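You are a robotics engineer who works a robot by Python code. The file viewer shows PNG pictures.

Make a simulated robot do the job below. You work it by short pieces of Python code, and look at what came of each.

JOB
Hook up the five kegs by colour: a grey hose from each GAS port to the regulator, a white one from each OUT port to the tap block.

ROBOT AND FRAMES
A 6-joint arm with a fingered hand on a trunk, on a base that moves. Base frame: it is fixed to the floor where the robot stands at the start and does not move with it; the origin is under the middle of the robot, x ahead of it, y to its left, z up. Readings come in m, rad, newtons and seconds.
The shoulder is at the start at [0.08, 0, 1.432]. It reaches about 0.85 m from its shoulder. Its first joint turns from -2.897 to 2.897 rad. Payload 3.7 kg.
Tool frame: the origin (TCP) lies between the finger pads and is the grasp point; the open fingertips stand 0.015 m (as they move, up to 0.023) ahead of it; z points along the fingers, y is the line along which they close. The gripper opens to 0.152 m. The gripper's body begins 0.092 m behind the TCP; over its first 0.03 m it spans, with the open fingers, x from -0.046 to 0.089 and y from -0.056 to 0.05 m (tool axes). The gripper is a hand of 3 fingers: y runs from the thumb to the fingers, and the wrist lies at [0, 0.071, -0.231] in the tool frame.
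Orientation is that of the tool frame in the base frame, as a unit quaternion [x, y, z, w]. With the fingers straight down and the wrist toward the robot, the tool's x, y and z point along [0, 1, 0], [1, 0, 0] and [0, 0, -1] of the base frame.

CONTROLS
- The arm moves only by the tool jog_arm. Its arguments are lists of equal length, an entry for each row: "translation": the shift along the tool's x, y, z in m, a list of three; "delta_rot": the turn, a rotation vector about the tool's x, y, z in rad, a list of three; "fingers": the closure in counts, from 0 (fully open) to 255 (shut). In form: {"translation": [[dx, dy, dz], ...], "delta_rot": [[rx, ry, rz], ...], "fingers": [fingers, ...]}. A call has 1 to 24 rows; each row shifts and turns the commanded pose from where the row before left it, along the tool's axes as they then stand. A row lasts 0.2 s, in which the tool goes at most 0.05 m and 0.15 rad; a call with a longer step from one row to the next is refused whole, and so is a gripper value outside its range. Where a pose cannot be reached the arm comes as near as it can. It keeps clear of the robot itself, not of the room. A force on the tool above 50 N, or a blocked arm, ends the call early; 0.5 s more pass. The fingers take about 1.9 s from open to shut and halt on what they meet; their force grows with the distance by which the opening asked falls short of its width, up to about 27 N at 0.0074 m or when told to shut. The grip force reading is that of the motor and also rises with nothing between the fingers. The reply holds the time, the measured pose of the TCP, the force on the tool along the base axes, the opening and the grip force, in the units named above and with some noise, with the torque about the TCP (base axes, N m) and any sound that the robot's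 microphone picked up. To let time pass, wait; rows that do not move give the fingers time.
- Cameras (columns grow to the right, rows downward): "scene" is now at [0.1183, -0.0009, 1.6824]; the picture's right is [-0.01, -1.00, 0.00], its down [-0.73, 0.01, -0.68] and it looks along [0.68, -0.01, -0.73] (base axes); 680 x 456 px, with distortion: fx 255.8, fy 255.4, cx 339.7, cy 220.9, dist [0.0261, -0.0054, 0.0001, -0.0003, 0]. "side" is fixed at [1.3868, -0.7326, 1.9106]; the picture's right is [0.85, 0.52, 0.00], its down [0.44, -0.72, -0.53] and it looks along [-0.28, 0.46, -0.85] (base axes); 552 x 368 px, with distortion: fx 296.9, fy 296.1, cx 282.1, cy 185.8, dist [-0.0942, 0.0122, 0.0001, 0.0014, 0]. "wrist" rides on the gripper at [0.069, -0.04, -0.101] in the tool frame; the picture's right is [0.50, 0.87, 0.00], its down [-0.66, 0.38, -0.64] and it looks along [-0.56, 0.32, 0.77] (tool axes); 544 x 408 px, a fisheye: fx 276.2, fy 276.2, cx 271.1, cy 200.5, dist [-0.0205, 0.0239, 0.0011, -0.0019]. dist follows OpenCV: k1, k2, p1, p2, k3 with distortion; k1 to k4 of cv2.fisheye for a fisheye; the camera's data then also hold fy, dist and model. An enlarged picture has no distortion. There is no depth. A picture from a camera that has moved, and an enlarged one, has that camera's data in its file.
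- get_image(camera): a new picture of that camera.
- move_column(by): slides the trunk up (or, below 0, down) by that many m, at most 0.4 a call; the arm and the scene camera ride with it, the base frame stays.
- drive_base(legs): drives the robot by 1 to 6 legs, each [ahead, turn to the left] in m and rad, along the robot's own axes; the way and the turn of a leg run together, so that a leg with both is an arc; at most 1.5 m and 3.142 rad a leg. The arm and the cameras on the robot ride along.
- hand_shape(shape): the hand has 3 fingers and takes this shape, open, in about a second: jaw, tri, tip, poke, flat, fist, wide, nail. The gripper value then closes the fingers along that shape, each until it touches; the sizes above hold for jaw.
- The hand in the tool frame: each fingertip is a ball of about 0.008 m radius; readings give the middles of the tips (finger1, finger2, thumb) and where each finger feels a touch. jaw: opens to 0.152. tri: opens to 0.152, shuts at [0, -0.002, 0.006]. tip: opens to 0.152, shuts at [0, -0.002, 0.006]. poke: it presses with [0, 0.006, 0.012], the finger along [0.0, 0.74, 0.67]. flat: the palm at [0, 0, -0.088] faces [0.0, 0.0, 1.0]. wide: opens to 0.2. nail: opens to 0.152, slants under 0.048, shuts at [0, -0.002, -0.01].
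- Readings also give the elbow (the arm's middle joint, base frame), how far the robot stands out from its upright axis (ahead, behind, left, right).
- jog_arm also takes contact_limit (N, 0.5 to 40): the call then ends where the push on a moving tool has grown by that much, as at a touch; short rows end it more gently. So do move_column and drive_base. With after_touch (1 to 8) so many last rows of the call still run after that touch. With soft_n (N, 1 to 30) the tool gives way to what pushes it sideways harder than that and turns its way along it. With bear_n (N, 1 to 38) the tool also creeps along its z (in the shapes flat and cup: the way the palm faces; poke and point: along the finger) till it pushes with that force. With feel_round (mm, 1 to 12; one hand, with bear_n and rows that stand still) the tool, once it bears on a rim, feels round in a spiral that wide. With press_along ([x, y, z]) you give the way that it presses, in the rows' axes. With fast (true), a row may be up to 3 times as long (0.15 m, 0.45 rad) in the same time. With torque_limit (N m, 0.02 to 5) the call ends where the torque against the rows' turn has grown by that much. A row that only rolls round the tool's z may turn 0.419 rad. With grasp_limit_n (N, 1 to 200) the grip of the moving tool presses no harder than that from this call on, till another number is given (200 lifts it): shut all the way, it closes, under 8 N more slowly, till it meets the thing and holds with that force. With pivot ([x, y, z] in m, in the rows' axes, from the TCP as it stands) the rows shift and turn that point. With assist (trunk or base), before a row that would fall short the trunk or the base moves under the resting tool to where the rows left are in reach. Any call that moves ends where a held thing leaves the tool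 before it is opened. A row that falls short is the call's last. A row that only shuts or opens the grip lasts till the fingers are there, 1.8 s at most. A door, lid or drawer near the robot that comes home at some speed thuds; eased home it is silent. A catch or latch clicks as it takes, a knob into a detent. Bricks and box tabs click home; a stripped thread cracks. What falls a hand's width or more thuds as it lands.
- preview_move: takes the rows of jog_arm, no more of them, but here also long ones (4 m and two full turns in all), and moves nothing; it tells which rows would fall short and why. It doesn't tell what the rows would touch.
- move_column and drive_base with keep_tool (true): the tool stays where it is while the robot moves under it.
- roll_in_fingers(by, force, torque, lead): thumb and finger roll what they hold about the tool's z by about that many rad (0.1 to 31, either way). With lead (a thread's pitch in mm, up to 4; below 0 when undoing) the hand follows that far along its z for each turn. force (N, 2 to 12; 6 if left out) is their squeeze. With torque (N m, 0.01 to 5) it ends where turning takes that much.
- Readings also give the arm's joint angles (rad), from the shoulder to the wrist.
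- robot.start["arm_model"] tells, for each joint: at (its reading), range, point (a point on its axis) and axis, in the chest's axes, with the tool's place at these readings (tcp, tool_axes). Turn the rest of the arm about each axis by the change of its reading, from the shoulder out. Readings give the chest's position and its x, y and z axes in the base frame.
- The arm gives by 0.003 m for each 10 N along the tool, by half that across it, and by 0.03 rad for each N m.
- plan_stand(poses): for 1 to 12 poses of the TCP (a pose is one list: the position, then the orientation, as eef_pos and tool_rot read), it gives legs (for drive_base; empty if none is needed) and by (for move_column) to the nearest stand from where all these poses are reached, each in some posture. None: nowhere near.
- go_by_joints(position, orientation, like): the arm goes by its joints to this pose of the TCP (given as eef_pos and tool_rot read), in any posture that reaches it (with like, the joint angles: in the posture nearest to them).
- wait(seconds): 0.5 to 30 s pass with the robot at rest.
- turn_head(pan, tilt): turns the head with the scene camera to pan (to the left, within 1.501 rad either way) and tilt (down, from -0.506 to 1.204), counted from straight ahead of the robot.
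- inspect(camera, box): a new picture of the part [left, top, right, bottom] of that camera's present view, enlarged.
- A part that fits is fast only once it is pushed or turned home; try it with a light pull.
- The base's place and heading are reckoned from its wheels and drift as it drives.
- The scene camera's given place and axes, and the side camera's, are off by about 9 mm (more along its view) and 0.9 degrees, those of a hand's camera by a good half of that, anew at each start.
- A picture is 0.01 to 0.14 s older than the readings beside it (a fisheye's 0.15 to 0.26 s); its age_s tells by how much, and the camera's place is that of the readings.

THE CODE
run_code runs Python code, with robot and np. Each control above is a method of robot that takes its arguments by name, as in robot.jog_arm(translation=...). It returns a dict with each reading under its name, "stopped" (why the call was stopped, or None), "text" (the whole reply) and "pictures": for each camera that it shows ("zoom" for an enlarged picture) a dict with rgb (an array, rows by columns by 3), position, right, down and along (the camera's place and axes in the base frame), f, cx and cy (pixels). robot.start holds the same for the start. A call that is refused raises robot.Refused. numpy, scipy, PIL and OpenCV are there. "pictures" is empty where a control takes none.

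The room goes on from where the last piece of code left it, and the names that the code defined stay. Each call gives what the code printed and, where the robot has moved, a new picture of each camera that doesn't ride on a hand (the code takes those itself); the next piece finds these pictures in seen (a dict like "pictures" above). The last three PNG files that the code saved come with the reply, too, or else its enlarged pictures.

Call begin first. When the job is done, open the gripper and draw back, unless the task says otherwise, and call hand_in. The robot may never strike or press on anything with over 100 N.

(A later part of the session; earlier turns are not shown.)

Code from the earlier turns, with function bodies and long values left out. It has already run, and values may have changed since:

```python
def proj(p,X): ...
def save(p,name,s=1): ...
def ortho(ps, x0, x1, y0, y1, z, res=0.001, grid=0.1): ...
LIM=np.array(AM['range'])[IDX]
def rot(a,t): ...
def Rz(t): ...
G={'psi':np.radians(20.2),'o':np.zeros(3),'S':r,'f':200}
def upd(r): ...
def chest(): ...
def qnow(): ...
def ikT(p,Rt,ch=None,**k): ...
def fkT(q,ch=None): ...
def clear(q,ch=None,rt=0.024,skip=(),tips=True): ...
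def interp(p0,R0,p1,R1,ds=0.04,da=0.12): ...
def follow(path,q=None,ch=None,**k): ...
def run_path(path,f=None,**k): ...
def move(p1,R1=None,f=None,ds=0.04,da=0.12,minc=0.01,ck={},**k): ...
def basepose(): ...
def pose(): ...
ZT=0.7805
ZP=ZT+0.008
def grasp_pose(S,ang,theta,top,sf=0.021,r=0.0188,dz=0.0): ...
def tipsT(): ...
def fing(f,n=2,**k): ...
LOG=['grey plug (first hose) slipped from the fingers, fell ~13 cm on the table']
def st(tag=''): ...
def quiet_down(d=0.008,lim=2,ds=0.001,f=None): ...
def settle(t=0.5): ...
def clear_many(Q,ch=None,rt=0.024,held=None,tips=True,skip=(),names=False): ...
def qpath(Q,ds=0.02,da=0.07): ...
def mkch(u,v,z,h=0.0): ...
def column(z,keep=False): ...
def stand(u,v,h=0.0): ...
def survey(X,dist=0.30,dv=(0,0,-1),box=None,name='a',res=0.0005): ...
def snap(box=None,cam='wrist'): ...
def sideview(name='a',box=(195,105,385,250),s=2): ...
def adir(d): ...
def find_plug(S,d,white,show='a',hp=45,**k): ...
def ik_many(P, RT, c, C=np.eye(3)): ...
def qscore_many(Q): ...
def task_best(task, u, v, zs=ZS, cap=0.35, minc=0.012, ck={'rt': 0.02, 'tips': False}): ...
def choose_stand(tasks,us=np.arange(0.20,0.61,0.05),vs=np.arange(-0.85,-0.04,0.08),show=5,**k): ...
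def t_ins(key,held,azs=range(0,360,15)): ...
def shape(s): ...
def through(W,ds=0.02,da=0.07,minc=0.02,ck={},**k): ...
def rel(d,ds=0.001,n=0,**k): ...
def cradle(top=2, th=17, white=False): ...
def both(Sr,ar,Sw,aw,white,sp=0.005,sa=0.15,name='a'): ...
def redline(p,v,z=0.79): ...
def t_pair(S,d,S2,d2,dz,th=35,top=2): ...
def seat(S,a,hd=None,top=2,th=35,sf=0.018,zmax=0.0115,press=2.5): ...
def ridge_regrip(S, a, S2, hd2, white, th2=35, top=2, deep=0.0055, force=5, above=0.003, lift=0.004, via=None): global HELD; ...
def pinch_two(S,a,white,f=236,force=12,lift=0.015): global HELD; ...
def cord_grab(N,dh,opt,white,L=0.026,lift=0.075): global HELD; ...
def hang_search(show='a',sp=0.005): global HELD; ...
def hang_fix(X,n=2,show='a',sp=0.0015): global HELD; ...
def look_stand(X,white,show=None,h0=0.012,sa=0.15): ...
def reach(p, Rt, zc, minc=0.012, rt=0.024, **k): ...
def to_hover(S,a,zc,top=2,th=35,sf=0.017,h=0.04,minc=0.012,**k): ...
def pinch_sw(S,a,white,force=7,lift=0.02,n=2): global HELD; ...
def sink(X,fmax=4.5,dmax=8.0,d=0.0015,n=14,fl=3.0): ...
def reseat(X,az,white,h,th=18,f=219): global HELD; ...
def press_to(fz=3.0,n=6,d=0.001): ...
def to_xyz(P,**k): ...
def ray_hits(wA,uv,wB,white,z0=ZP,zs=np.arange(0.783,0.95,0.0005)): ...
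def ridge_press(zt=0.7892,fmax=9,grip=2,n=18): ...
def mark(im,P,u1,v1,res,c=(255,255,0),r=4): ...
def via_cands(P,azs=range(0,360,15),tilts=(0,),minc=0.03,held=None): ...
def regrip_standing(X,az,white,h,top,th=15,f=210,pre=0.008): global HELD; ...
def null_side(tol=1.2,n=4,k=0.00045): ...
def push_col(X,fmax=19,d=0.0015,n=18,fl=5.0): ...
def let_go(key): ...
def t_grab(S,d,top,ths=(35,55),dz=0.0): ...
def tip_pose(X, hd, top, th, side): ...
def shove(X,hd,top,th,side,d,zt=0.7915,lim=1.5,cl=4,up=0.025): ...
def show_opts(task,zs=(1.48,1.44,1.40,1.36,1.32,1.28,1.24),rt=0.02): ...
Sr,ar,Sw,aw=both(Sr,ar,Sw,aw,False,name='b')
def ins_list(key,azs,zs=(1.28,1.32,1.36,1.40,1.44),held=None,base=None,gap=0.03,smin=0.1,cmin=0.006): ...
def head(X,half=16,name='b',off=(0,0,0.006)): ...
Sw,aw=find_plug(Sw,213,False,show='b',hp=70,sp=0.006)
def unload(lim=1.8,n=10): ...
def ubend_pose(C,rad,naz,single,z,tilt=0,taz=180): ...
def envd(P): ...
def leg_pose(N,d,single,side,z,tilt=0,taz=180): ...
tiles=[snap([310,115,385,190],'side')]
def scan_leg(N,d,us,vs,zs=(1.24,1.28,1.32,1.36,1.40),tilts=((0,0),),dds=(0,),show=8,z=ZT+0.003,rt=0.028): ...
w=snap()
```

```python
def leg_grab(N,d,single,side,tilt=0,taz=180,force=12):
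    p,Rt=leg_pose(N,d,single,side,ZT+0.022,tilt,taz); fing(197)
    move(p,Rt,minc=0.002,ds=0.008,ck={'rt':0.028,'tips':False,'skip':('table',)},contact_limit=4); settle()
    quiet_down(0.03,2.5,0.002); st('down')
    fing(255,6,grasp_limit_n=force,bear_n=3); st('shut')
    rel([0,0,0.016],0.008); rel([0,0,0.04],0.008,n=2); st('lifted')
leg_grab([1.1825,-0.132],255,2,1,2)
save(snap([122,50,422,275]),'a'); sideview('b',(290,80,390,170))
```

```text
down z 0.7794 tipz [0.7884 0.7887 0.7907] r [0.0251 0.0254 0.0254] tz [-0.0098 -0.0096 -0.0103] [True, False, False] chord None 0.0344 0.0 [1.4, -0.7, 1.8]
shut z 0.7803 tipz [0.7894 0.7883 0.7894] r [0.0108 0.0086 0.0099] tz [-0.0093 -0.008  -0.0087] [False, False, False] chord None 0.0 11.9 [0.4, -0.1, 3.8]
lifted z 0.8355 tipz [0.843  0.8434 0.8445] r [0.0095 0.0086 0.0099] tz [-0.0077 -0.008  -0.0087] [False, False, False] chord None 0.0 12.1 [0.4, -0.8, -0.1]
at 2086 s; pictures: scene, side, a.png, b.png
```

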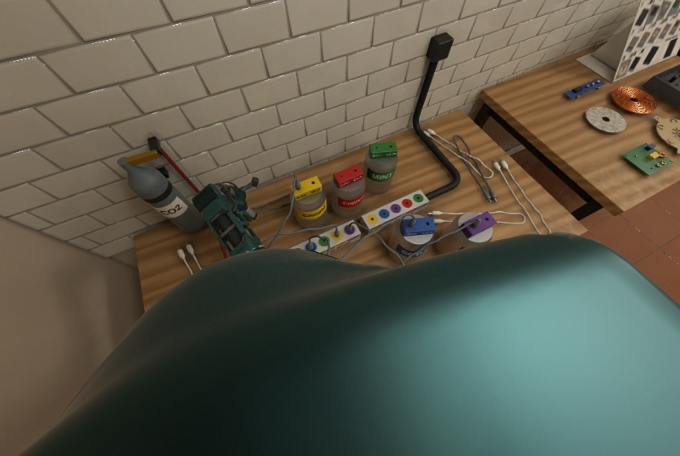

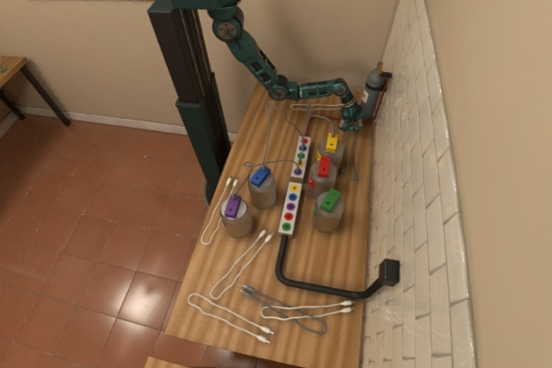

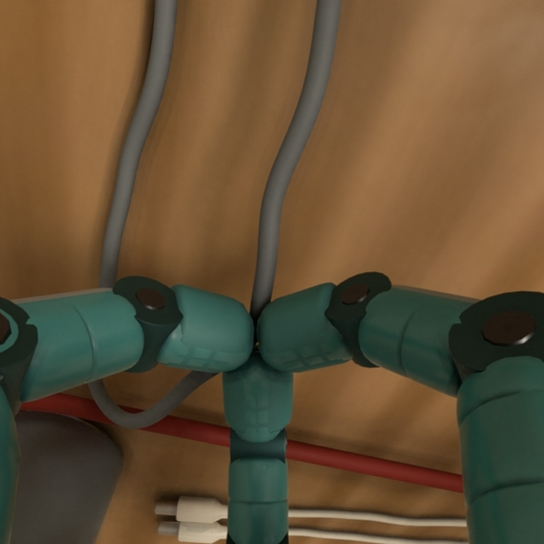

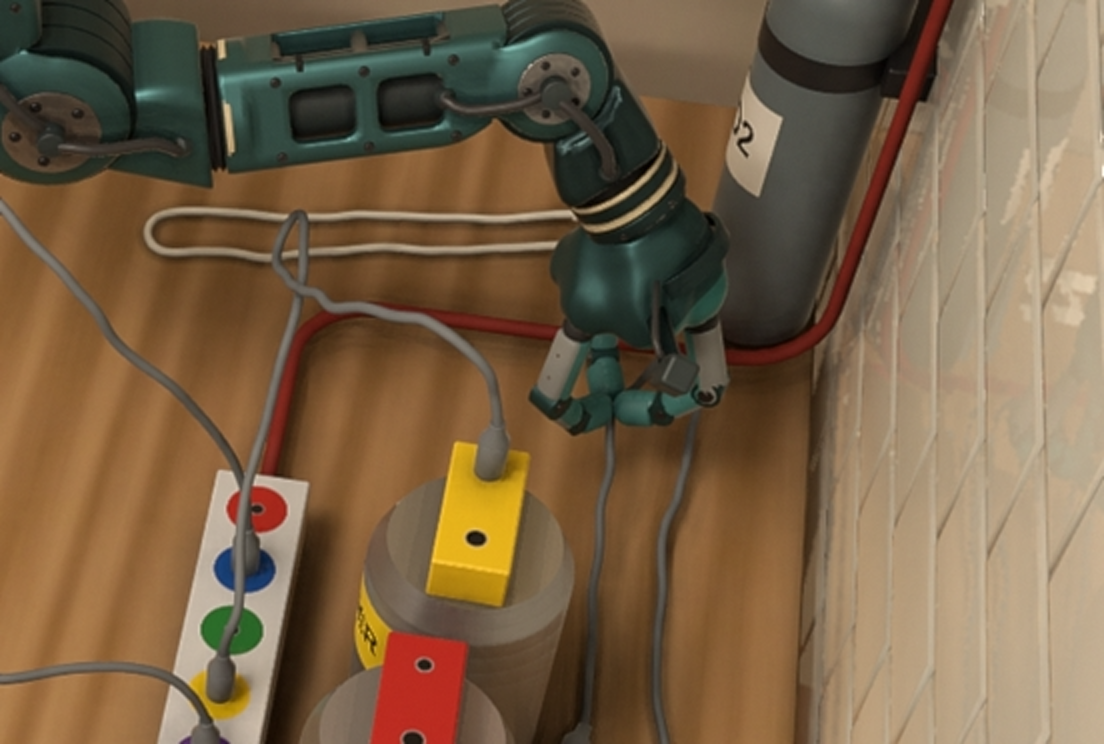

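```python
r=upd(robot.move_column(by=0.118)); st('col')
p,Rt=pose()
path=interp(p,Rt,np.array([1.19,-0.13,1.18]),Rt,0.012,0.05); qs,wv=follow(path,rt=0.012); print(wv, None if qs is None else qs[-1].round(2))
if qs is not None and wv[0]>0.01: run_path(path); settle(); st('high')
save(snap(),'a'); sideview('b',(270,30,420,190))
```

```text
col z 0.9522 tipz [0.9607 0.9601 0.9612] r [0.0094 0.0086 0.0099] tz [-0.0087 -0.008  -0.0087] [False, False, False] chord None 0.0 11.6 [-0.9, 0.2, -0.8]
(0.0413, 'back', 'tk1', 19) [-0.17  0.7   1.71 -0.3  -1.72 -2.83]
high z 1.181 tipz [1.1895 1.1889 1.19  ] r [0.0094 0.0086 0.0099] tz [-0.0087 -0.008  -0.0087] [False, False, False] chord None 0.0 12.0 [0.7, 0.2, -0.3]
at 2093 s; pictures: scene, side, a.png, b.png
```

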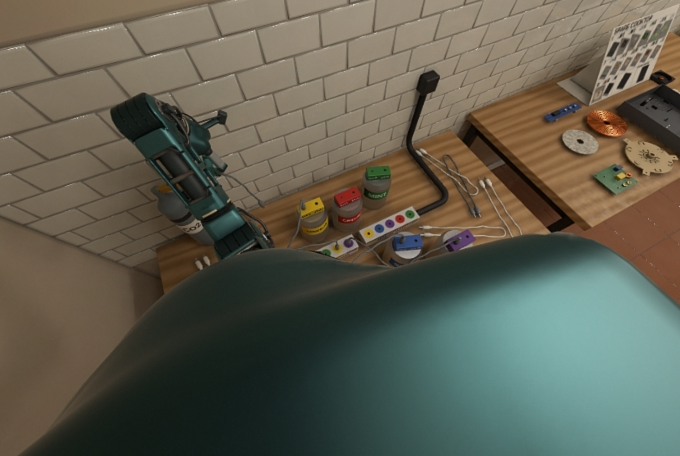

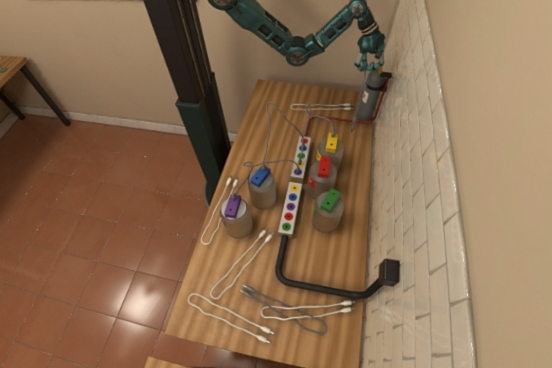

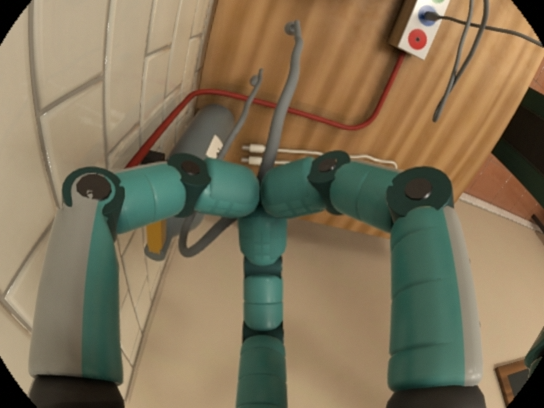

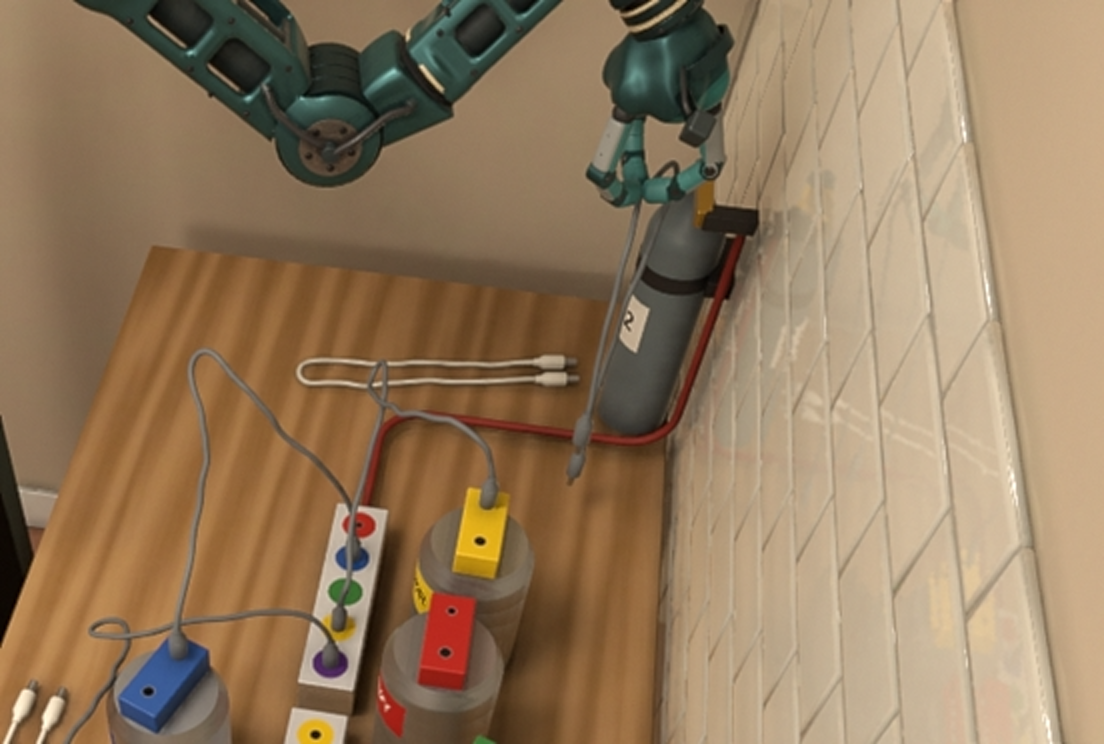

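```python
def ray(p,uv):
    u,v=uv
    # numeric inverse of proj
    d=p['along']+p['right']*(u-p['cx'])/p['f']+p['down']*(v-p['cy'])/p['f']; d/=np.linalg.norm(d)
    for i in range(30):
        e=np.array([u,v])-proj(p,p['position']+d)[0]; d=d+(p['right']*e[0]+p['down']*e[1])/p['f']*0.7*max(d@p['along'],0.3); d/=np.linalg.norm(d)
    return d
def tri2(p1,uv1,p2,uv2):
    d1,d2=ray(p1,uv1),ray(p2,uv2); t=np.linalg.lstsq(np.stack([d1,-d2],1),p2['position']-p1['position'],rcond=None)[0]
    A,B=p1['position']+d1*t[0],p2['position']+d2*t[1]; return (A+B)/2,np.linalg.norm(A-B)
w=snap(); sd=snap((270,30,420,190),'side'); print(sd['rgb'].shape)
for a,b_ in (((293,28),(583,435)),((255,80),(575,468)),((293,28),(575,468)),((255,80),(583,435)),((437,120),(381,362))):
    X_,e=tri2(w,a,sd,(b_[0]/2,b_[1]/2)); print(X_.round(3),round(e,3))
p,Rt=pose()
for t in (0,20,30,40):
    R1=rot([0,-1,0],np.radians(t))@Rt; path=interp(p,Rt,np.array([1.17,-0.10,1.38]),R1,0.012,0.04); qs,wv=follow(path,rt=0.012); print(t,R1[:,2].round(2),wv,None if qs is None else qs[-1].round(2))
```

```text
(372, 552, 3)
[ 1.185 -0.188  0.949] 0.003
[ 1.209 -0.07   0.78 ] 0.008
[ 1.184 -0.186  0.901] 0.007
[ 1.206 -0.088  0.851] 0.011
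[ 0.977 -0.148  0.972] 0.003
0 [ 0.03 -0.   -1.  ] ('limit', 10, array([-0.22,  0.97,  1.75, -0.37, -2.03, -2.91])) None
20 [ 0.37 -0.   -0.93] (0.0438, 'back', 'tk1', 0) [-0.31  0.97  2.06 -0.5  -1.97 -2.97]
30 [ 0.53 -0.   -0.85] (0.0443, 'back', 'tk1', 0) [-0.34  0.86  2.2  -0.53 -1.84 -2.96]
40 [ 0.67 -0.   -0.75] (0.0446, 'back', 'tk1', 0) [-0.36  0.74  2.32 -0.55 -1.66 -2.92]
at 2097 s; pictures: 3096_zoom.png
```

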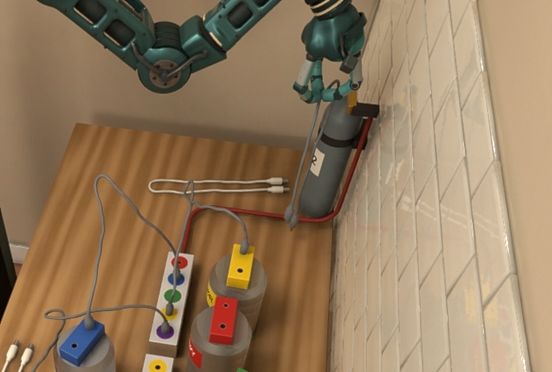

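```python
p,Rt=pose(); print(LIM[5])
R1=Rz(np.radians(-12))@rot([0,-1,0],np.radians(25))@Rt
path=interp(p,Rt,np.array([1.15,-0.11,1.33]),R1,0.010,0.03); qs,wv=follow(path,rt=0.012); print(wv,qs[-1].round(2))
run_path(path); settle(); st('high')
r=upd(robot.drive_base(legs=[[-0.06,0.0]])); settle()
q=qnow(); q[0]-=0.17; print(fkT(q)[0].round(3),clear(q,rt=0.012)); run_path(qpath(np.linspace(qnow(),q,100),0.01,0.03)); settle()
save(snap(),'a'); sideview('b',(230,10,420,190))
```

```text
[-3.00197  3.00197]
(0.0454, 'back', 'tk1', 0) [-0.4   0.76  2.18 -0.77 -1.85 -2.86]
high z 1.3292 tipz [1.334  1.3358 1.3412] r [0.0094 0.0086 0.0099] tz [-0.0087 -0.008  -0.0087] [False, False, False] chord None 0.0 12.0 [0.4, 0.0, -0.9]
[ 1.066 -0.033  1.329] (0.1914, 'back', 'tk1')
at 2110 s; pictures: scene, side, a.png, b.png
```

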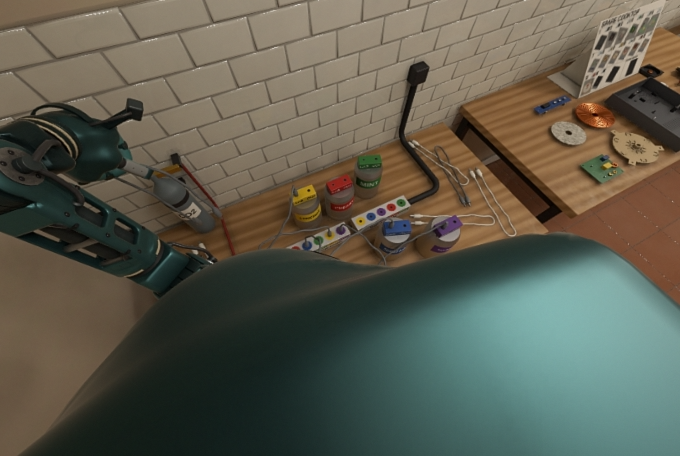

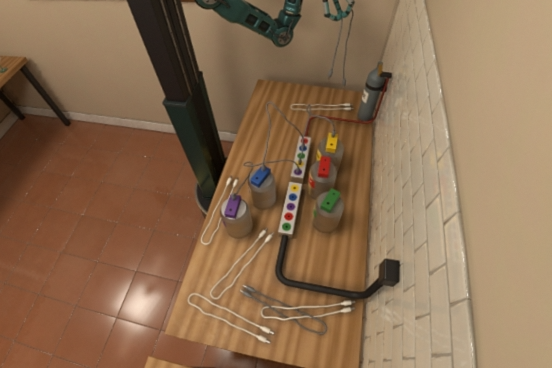

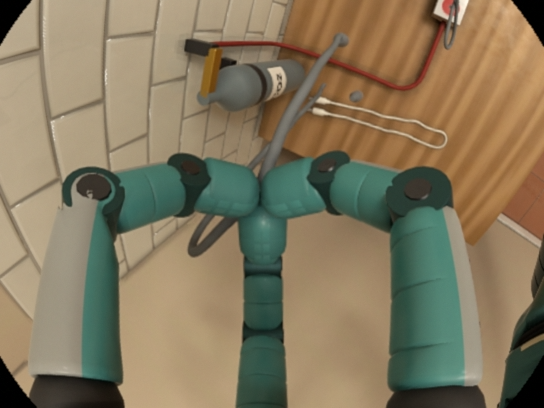

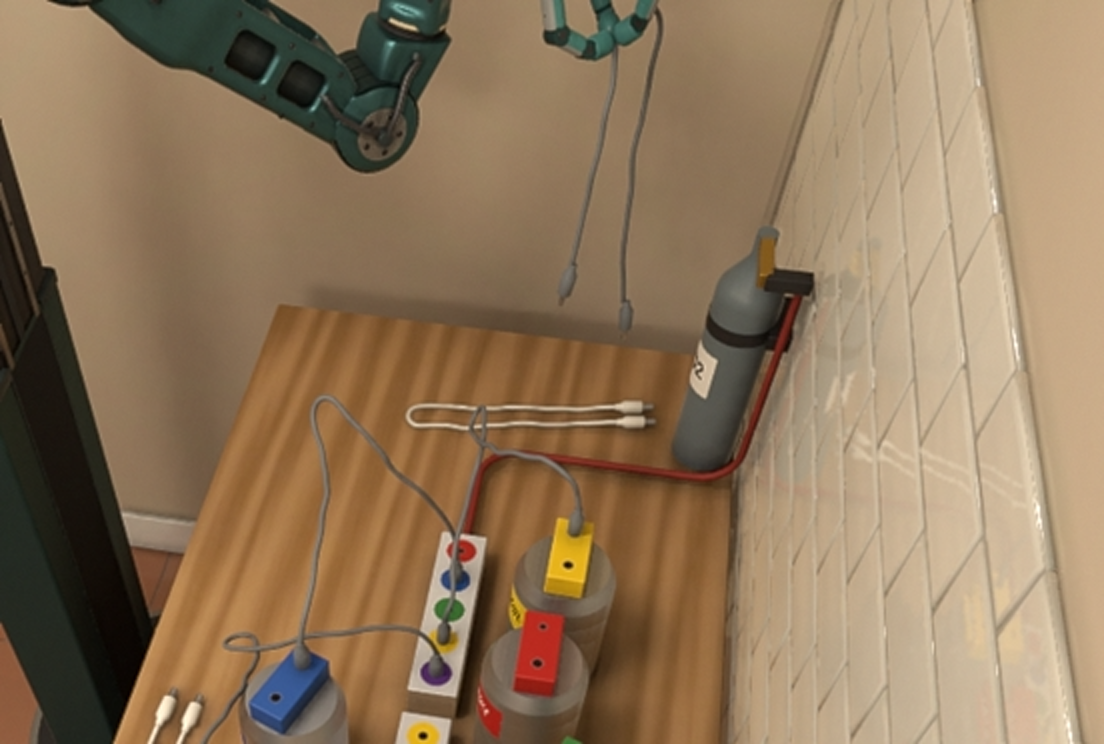

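```python
r=upd(robot.drive_base(legs=[[-0.34,0.0]])); settle(1.5); print(basepose().round(3),pose()[0].round(3),r['stopped'])
_,Rg=leg_pose([0,0,0],258,2,1,0.8,0)
def tiltR(R,t,taz=180): return rot(adir(taz+90),np.radians(t))@R
for zc in (1.48,1.40,1.36,1.32):
    ch=(np.array([*chest()[0][:2],zc]),chest()[1]); out=[]
    for P,t in (((0.70,-0.28,1.22),20),((0.70,-0.28,1.15),15),((0.70,-0.15,1.0),8),((0.70,0.02,0.79),0)):
        q=[q for q in ikT(np.array(P),Rz(np.radians(-15))@tiltR(Rg,t),ch) if q[4]<0]; out.append(q[0].round(2).tolist() if q else None)
    print(zc,out)
sideview('b',(170,10,380,190))
```

```text
[ 0.186 -0.21   0.034] [ 0.719 -0.042  1.329] None
1.48 [[0.08, 0.41, 2.36, -0.32, -1.75, -2.93], [0.09, 0.29, 2.22, -0.29, -1.59, -2.87], [-0.27, 0.19, 1.78, -0.54, -1.32, -2.4], None]
1.4 [None, [0.09, 0.51, 2.31, -0.31, -1.88, -2.96], [-0.27, 0.28, 1.97, -0.52, -1.57, -2.55], [-0.6, 0.57, 0.7, -0.73, -1.04, -1.74]]
1.36 [None, [0.09, 0.63, 2.32, -0.32, -2.0, -3.0], [-0.27, 0.35, 2.04, -0.53, -1.69, -2.62], [-0.6, 0.51, 0.98, -0.66, -1.2, -1.89]]
1.32 [None, None, [-0.27, 0.43, 2.1, -0.54, -1.81, -2.69], [-0.6, 0.48, 1.17, -0.63, -1.34, -2.0]]
at 2117 s; pictures: scene, side, b.png
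```

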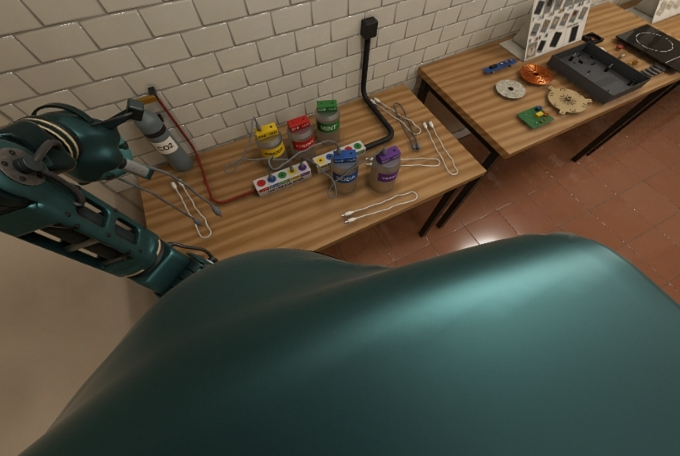

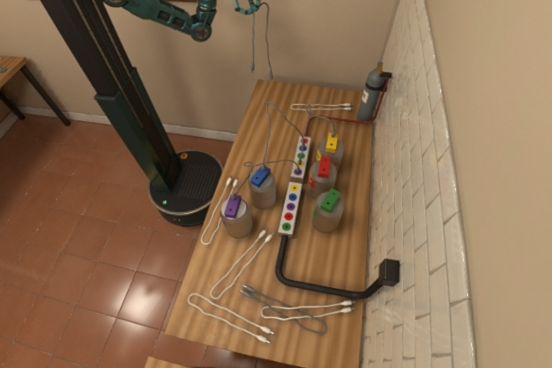

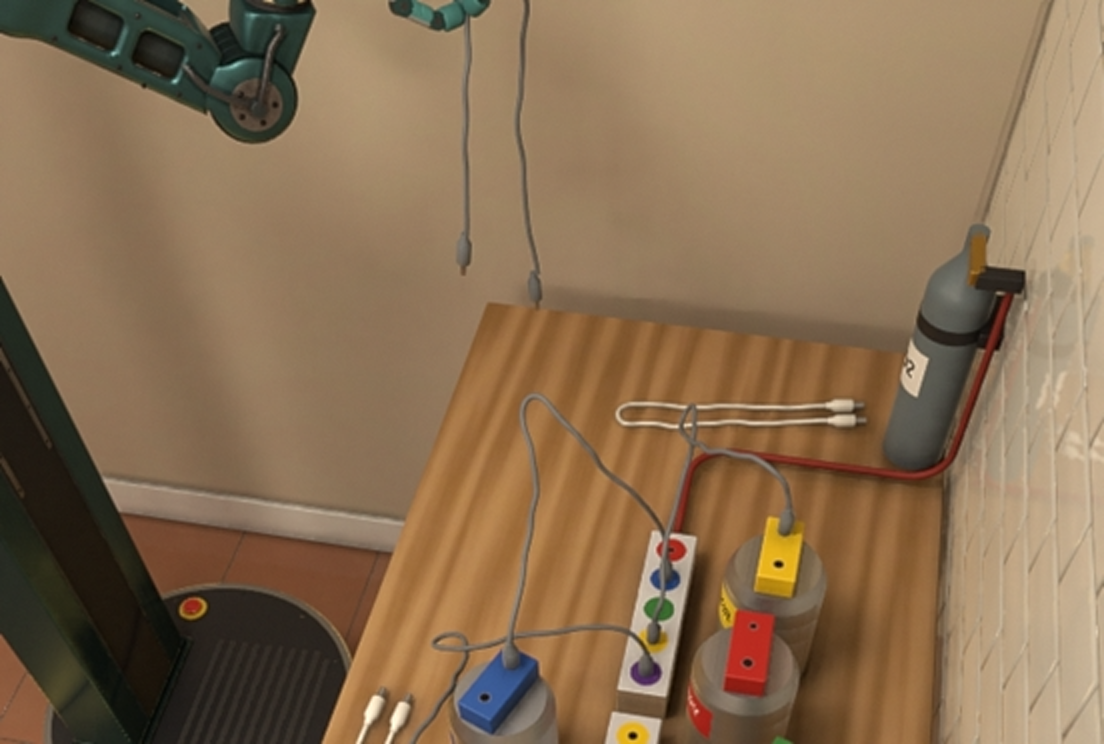

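```python
W=[(np.array([0.725,-0.15,1.29]),Rz(np.radians(-15))@tiltR(Rg,24)),(np.array([0.725,-0.26,1.20]),Rz(np.radians(-15))@tiltR(Rg,16))]
through(W,ds=0.012,da=0.03,ck={'rt':0.012}); settle(1.5); print(qnow().round(2))
sideview('b',(170,30,380,210)); save(snap(),'a')
```

```text
[ 0.03  0.46  2.2  -0.35 -1.72 -2.88]
at 2128 s; pictures: scene, side, b.png, a.png
```

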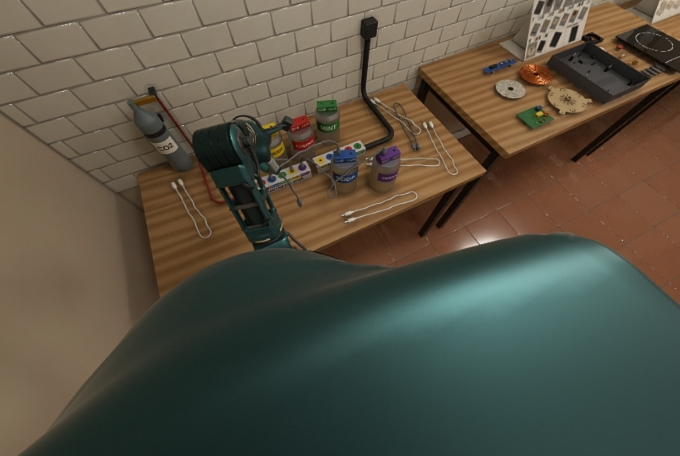

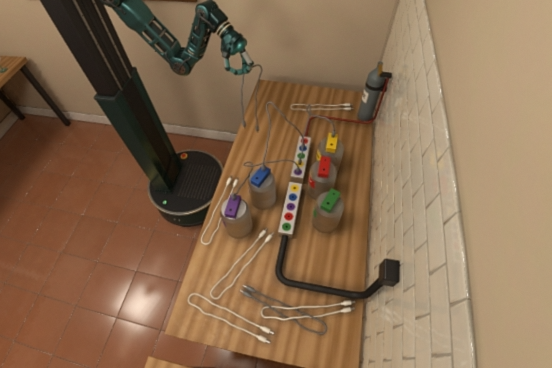

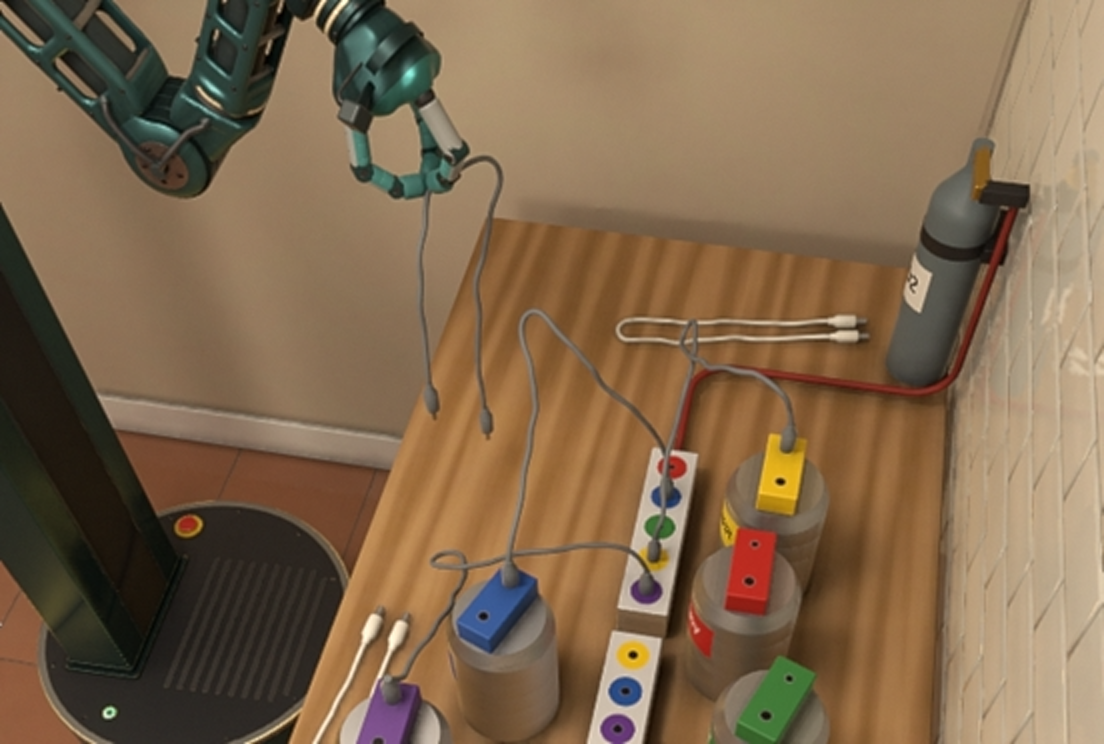

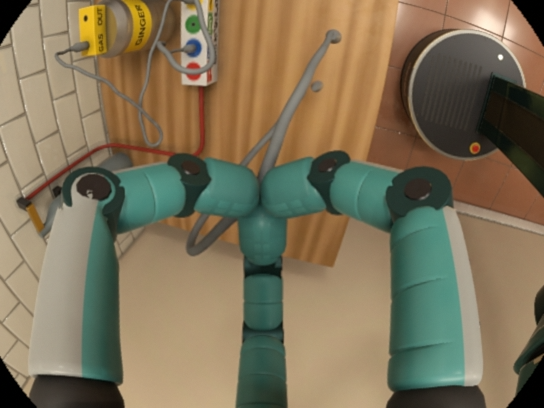

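```python
w=snap(); sd=snap((170,30,380,210),'side'); print(sd['rgb'].shape); k=sd['rgb'].shape[1]/1104
for a,b_ in (((334,37),(431,402)),((317,87),(487,422))):
    X_,e=tri2(w,a,sd,(b_[0]*k,b_[1]*k)); print(X_.round(3),round(e,3))
```

```text
(372, 552, 3)
[ 0.716 -0.323  0.975] 0.003
[ 0.744 -0.235  0.853] 0.012
at 2131 s; pictures: 3116_zoom.png
```

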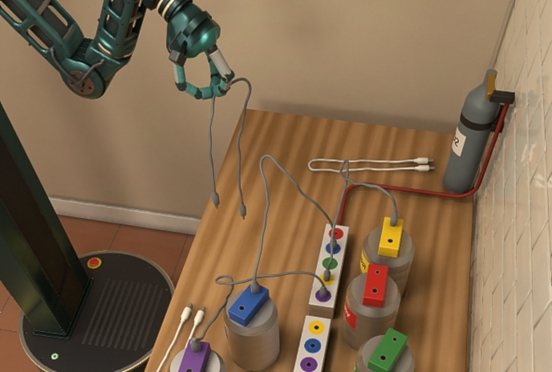

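```python
Y=lambda a:Rz(np.radians(a))
W=[(np.array([0.73,-0.31,1.165]),Y(-18)@tiltR(Rg,14)),(np.array([0.73,-0.27,1.135]),Y(-14)@tiltR(Rg,12)),(np.array([0.725,-0.20,1.09]),Y(-8)@tiltR(Rg,9)),(np.array([0.72,-0.12,1.01]),Y(0)@tiltR(Rg,5))]
through(W,ds=0.012,da=0.03,ck={'rt':0.012}); settle(0.5); print(qnow().round(2))
column(1.36,keep=True)
W=[(np.array([0.715,-0.05,0.91]),Y(4)@tiltR(Rg,2)),(np.array([0.71,-0.005,0.82]),Y(8)@Rg)]
through(W,ds=0.012,da=0.03,ck={'rt':0.012}); settle(0.5); print(qnow().round(2))
sideview('b',(190,70,360,210))
```

```text
[-0.26  0.27  1.72 -0.35 -1.28 -2.66]
[-0.49  0.4   1.26 -0.42 -1.09 -2.46]
at 2150 s; pictures: scene, side, b.png
```

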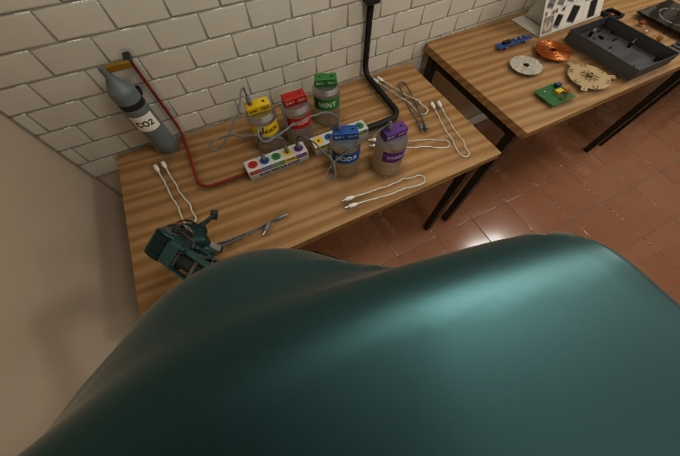

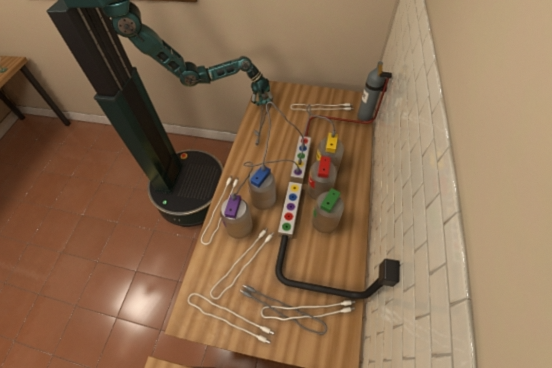

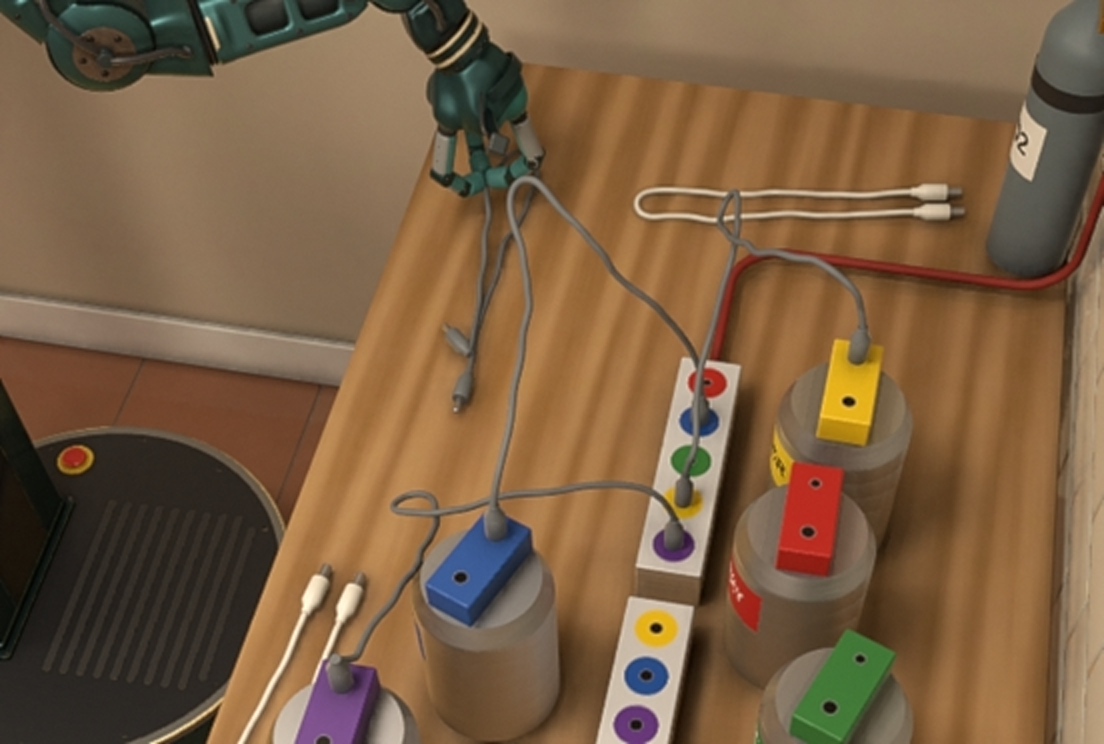

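```python
W=[(np.array([0.705,0.055,0.80]),Y(8)@Rg)]
through(W,ds=0.008,da=0.03,minc=0.005,ck={'rt':0.012,'tips':False}); settle(0.5); print(qnow().round(2))
tiles=[snap([225,85,300,160],'side')]
save(ortho(tiles,0.62,0.86,-0.35,0.15,ZP,0.0005,0.05),'a'); save(snap([180,110,300,250],'scene'),'b')
```

```text
[-0.61  0.51  1.   -0.52 -1.01 -2.27]
at 2152 s; pictures: scene, side, a.png, b.png
```

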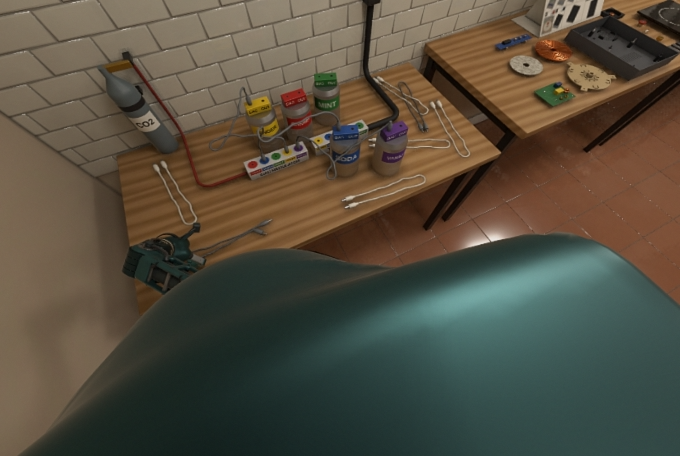

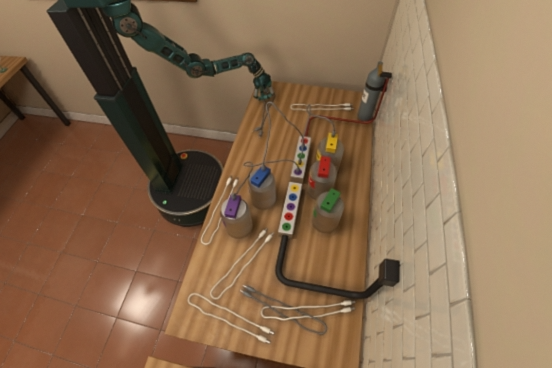

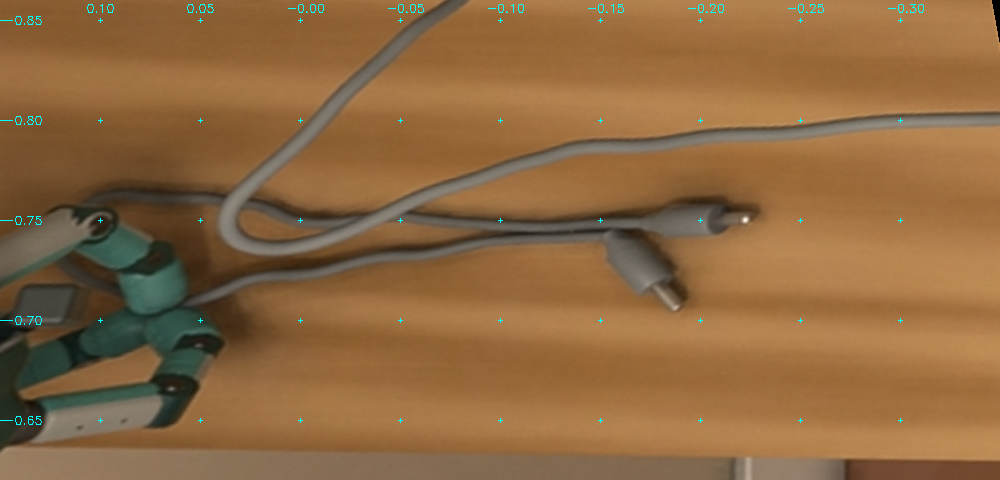

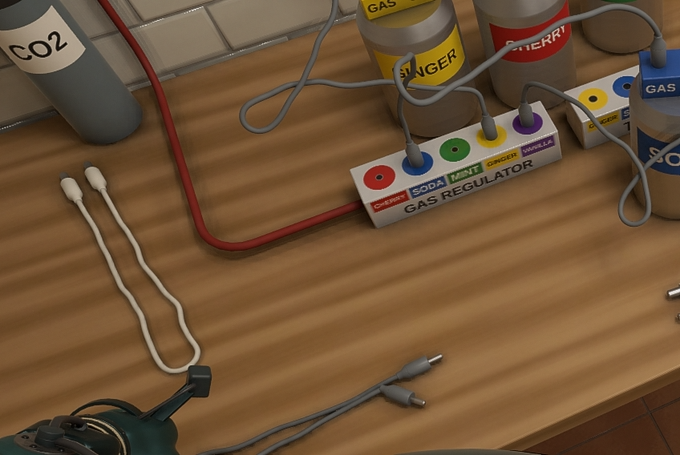

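```python
quiet_down(0.025,1.5,0.002); st('down'); fing(195,grasp_limit_n=200); move(pose()[0]+[0,0,0.06],minc=-1,ds=0.01); settle()
column(1.48); shape('tri'); fing(200)
S4=np.array([0.751,-0.21,ZP]); S4w=np.array([0.718,-0.18,ZP])
H0=cradle(0,22)
tasks=[t_pair(S4+[0.03,0,0],280,S4w,260,0.0156,top=0), t_ins('regG',H0,range(200,250,10))]
o=choose_stand(tasks,us=np.arange(0.25,0.46,0.05),vs=[-0.29,-0.21,-0.13,-0.05],minc=0.008)
```

```text
down z 0.7804 tipz [0.7892 0.7884 0.7899] r [0.0094 0.0088 0.0106] tz [-0.0087 -0.008  -0.0095] [False, False, False] chord None 0.0 12.3 [0.0, -0.2, 1.5]
here: 0.19 (0.19, -0.21) [(0.19, 0, 1.16, 0.01), (0.19, 200, 1.16, 0.013)]
0.29 (0.35, -0.05) [(0.32, 0, 1.24, 0.01), (0.29, 240, 1.2, 0.013)]
0.28 (0.4, -0.05) [(0.28, 0, 1.24, 0.01), (0.36, 240, 1.28, 0.013)]
0.26 (0.25, -0.13) [(0.27, 0, 1.2, 0.01), (0.26, 200, 1.24, 0.013)]
0.2 (0.3, -0.13) [(0.2, 0, 1.24, 0.01), (0.24, 240, 1.24, 0.013)]
0.19 (0.19, -0.21) [(0.19, 0, 1.16, 0.01), (0.19, 200, 1.16, 0.013)]
at 2164 s; pictures: scene, side
```

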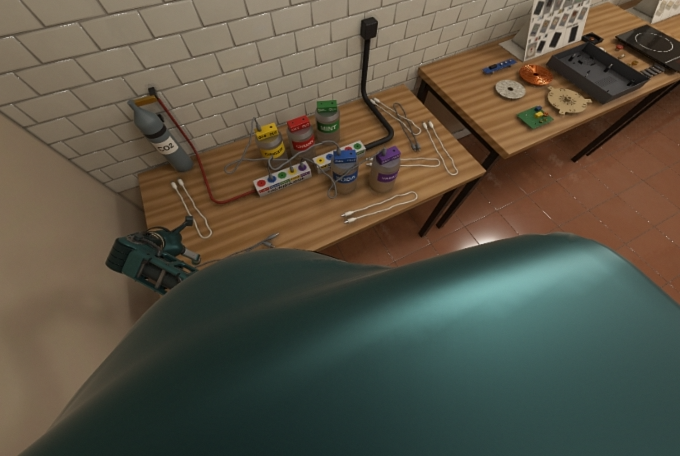

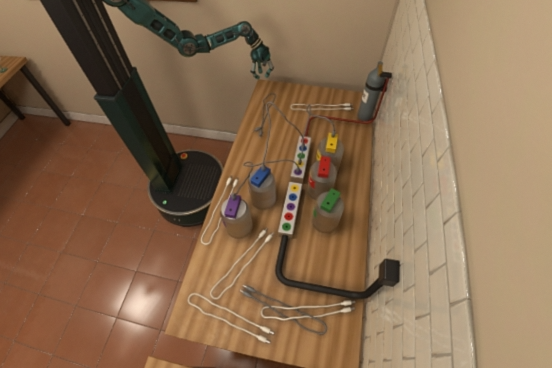

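```python
b=basepose()
for u in (0.19,0.25,0.30):
    for d in (270,290,310):
        r=task_best(t_pair(S4+[0.04,0,0],d,S4w,d,0.0156,top=0),u,b[1],minc=0.008); print(u,d,r[0],r[2],None if r[3] is None else (r[3][0].round(2),r[3][-1].round(2)))
for u in (0.25,0.30,0.35):
    print(u); ins_list('regG',(230,240,250),held=H0,base=(u,b[1]),zs=(1.2,1.24,1.28,1.32,1.36))
```

```text
0.19 270 0.28 1.16 (array([-0.39,  0.66,  1.23, -0.68, -1.46,  2.64]), array([-0.52,  0.52,  1.56, -0.73, -1.68,  2.6 ]))
0.19 290 0.37 1.2 (array([-0.37,  0.42,  1.51, -0.49, -1.3 ,  2.32]), array([-0.52,  0.28,  1.79, -0.56, -1.49,  2.37]))
0.19 310 0.38 1.36 (array([-0.29,  0.24,  1.17, -0.31, -0.66,  2.08]), array([-0.45,  0.04,  1.49, -0.41, -0.83,  2.24]))
0.25 270 0.25 1.2 (array([-0.44,  0.46,  1.44, -0.69, -1.5 ,  2.67]), array([-0.59,  0.33,  1.71, -0.75, -1.7 ,  2.68]))
0.25 290 0.37 1.24 (array([-0.43,  0.23,  1.64, -0.53, -1.28,  2.4 ]), array([-0.61,  0.11,  1.87, -0.61, -1.46,  2.49]))
0.25 310 0.38 1.36 (array([-0.35,  0.06,  1.42, -0.34, -0.74,  2.13]), array([-0.55, -0.11,  1.66, -0.48, -0.89,  2.35]))
0.3 270 0.17 1.24 (array([-0.5 ,  0.31,  1.53, -0.72, -1.49,  2.74]), array([-0.67,  0.18,  1.77, -0.77, -1.68,  2.79]))
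0.3 290 0.34 1.24 (array([-0.5 ,  0.11,  1.81, -0.56, -1.35,  2.43]), array([-0.71, -0.01,  2.01, -0.66, -1.54,  2.55]))
0.3 310 0.38 1.36 (array([-0.41, -0.08,  1.57, -0.39, -0.77,  2.21]), array([-0.67, -0.23,  1.77, -0.56, -0.94,  2.49]))
0.25
240 (0.16, 1.24, (0.0131, 'kegY', 'tk1'), [0.36, 0.97, 0.68, 0.65, -0.94, 2.71])
240 (0.13, 1.2, (0.0131, 'kegY', 'tk1'), [0.36, 0.98, 0.82, 0.59, -1.05, 2.81])
0.3
230 (0.12, 1.36, (0.0187, 'kegY', 'tk1'), [0.36, 0.68, 0.82, 0.6, -0.71, 2.78])
240 (0.28, 1.32, (0.0131, 'kegY', 'tk1'), [0.39, 0.74, 0.85, 0.7, -0.91, 2.63])
240 (0.18, 1.28, (0.0131, 'kegY', 'tk1'), [0.39, 0.74, 1.02, 0.63, -1.04, 2.75])
0.35
240 (0.31, 1.36, (0.0131, 'kegY', 'tk1'), [0.44, 0.56, 1.05, 0.72, -0.95, 2.61])
240 (0.21, 1.32, (0.0131, 'kegY', 'tk1'), [0.44, 0.56, 1.21, 0.66, -1.07, 2.72])
at 2164 s; pictures: none, as the robot has not moved
```

```python
stand(0.30,b[1]); G['canopy']=True
w=survey([0.74,-0.19],0.27,(0.25,-0.2,-1),box=(0.62,0.88,-0.36,0.04),res=0.0004); G['canopy']=False
Sr,ar=find_plug((0.751,-0.208),272,False,show=None,hp=45,sp=0.008)
Sw,aw=find_plug((0.718,-0.18),220,False,show=None,hp=45,sp=0.008,sa=0.3)
Sr,ar,Sw,aw=both(Sr,ar,Sw,aw,False,name='b'); print(qnow().round(2))
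```

```text
base [ 0.306 -0.218 -0.012]
Traceback (most recent call last):
  File "code286", line 2, in <module>
    w=survey([0.74,-0.19],0.27,(0.25,-0.2,-1),box=(0.62,0.88,-0.36,0.04),res=0.0004); G['canopy']=False
  File "code56", line 4, in survey
    X=np.array([X[0],X[1],ZP]); c=look_cands(X,dv,dist); fing(0); go(c,rt=0.08); settle(); w=snap(); G['sv']=w
                                                                  ~~^^^^^^^^^^^
  File "code48", line 10, in go
    raise Exception('no way %s'%info)
Exception: no way []
at 2169 s; pictures: scene, side
```

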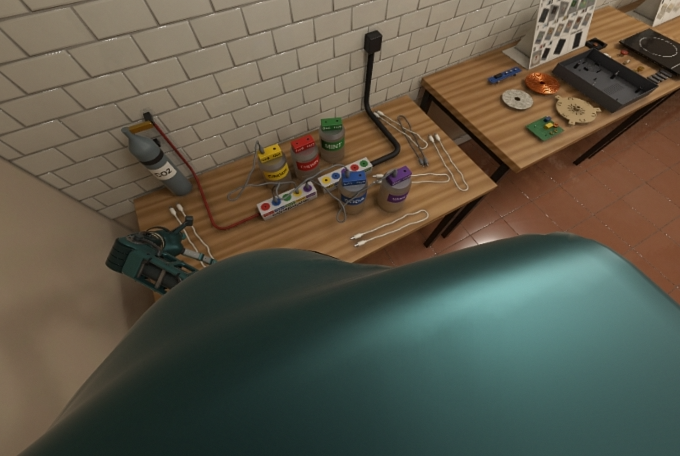

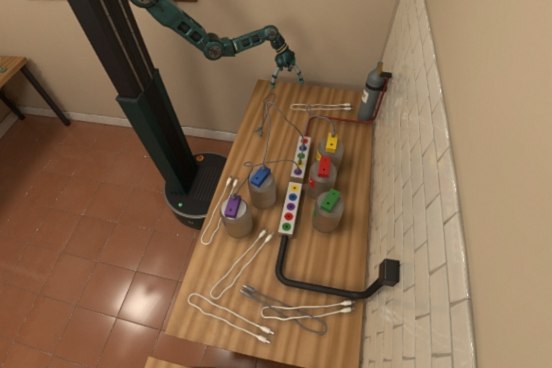

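```python
CANOPY={'cB':((0.84,-0.56,0.95),(1.0,-0.23,1.07)),'cY':((0.96,-0.38,0.9),(1.12,-0.13,1.04)),'cP':((0.76,-0.70,0.85),(0.98,-0.40,1.04))}
G['canopy']=True; G['top']=0; fing(200)
p,Rt=grasp_pose([0.74,-0.20,ZP],np.radians(285),np.radians(50),0); 
reach(p+[0,0,0.075],Rt,1.32); G['canopy']=False
fing(120); settle()
w=snap(); save(ortho([w],0.62,0.88,-0.36,-0.04,ZP,0.0004,0.05),'a')
Sr,ar=find_plug((0.751,-0.208),272,False,show=None,hp=60,sp=0.008)
Sw,aw=find_plug((0.718,-0.18),220,False,show=None,hp=60,sp=0.008,sa=0.3)
Sr,ar,Sw,aw=both(Sr,ar,Sw,aw,False,name='b'); print(qnow().round(2))
```

```text
posture [[-0.48, 0.03, 2.03, -0.37, -1.51, 2.53]]
plug [ 0.749  -0.2085  0.7875] -87.6 0.665
plug [ 0.7156 -0.1784  0.7876] -138.7 0.568
target [ 0.7491 -0.2085  0.7875] -87.4 0.672 twin [ 0.7156 -0.1785  0.7875] -138.5 0.547
[-0.48  0.03  2.03 -0.37 -1.51  2.53]
at 2186 s; pictures: scene, side, a.png, b.png
```

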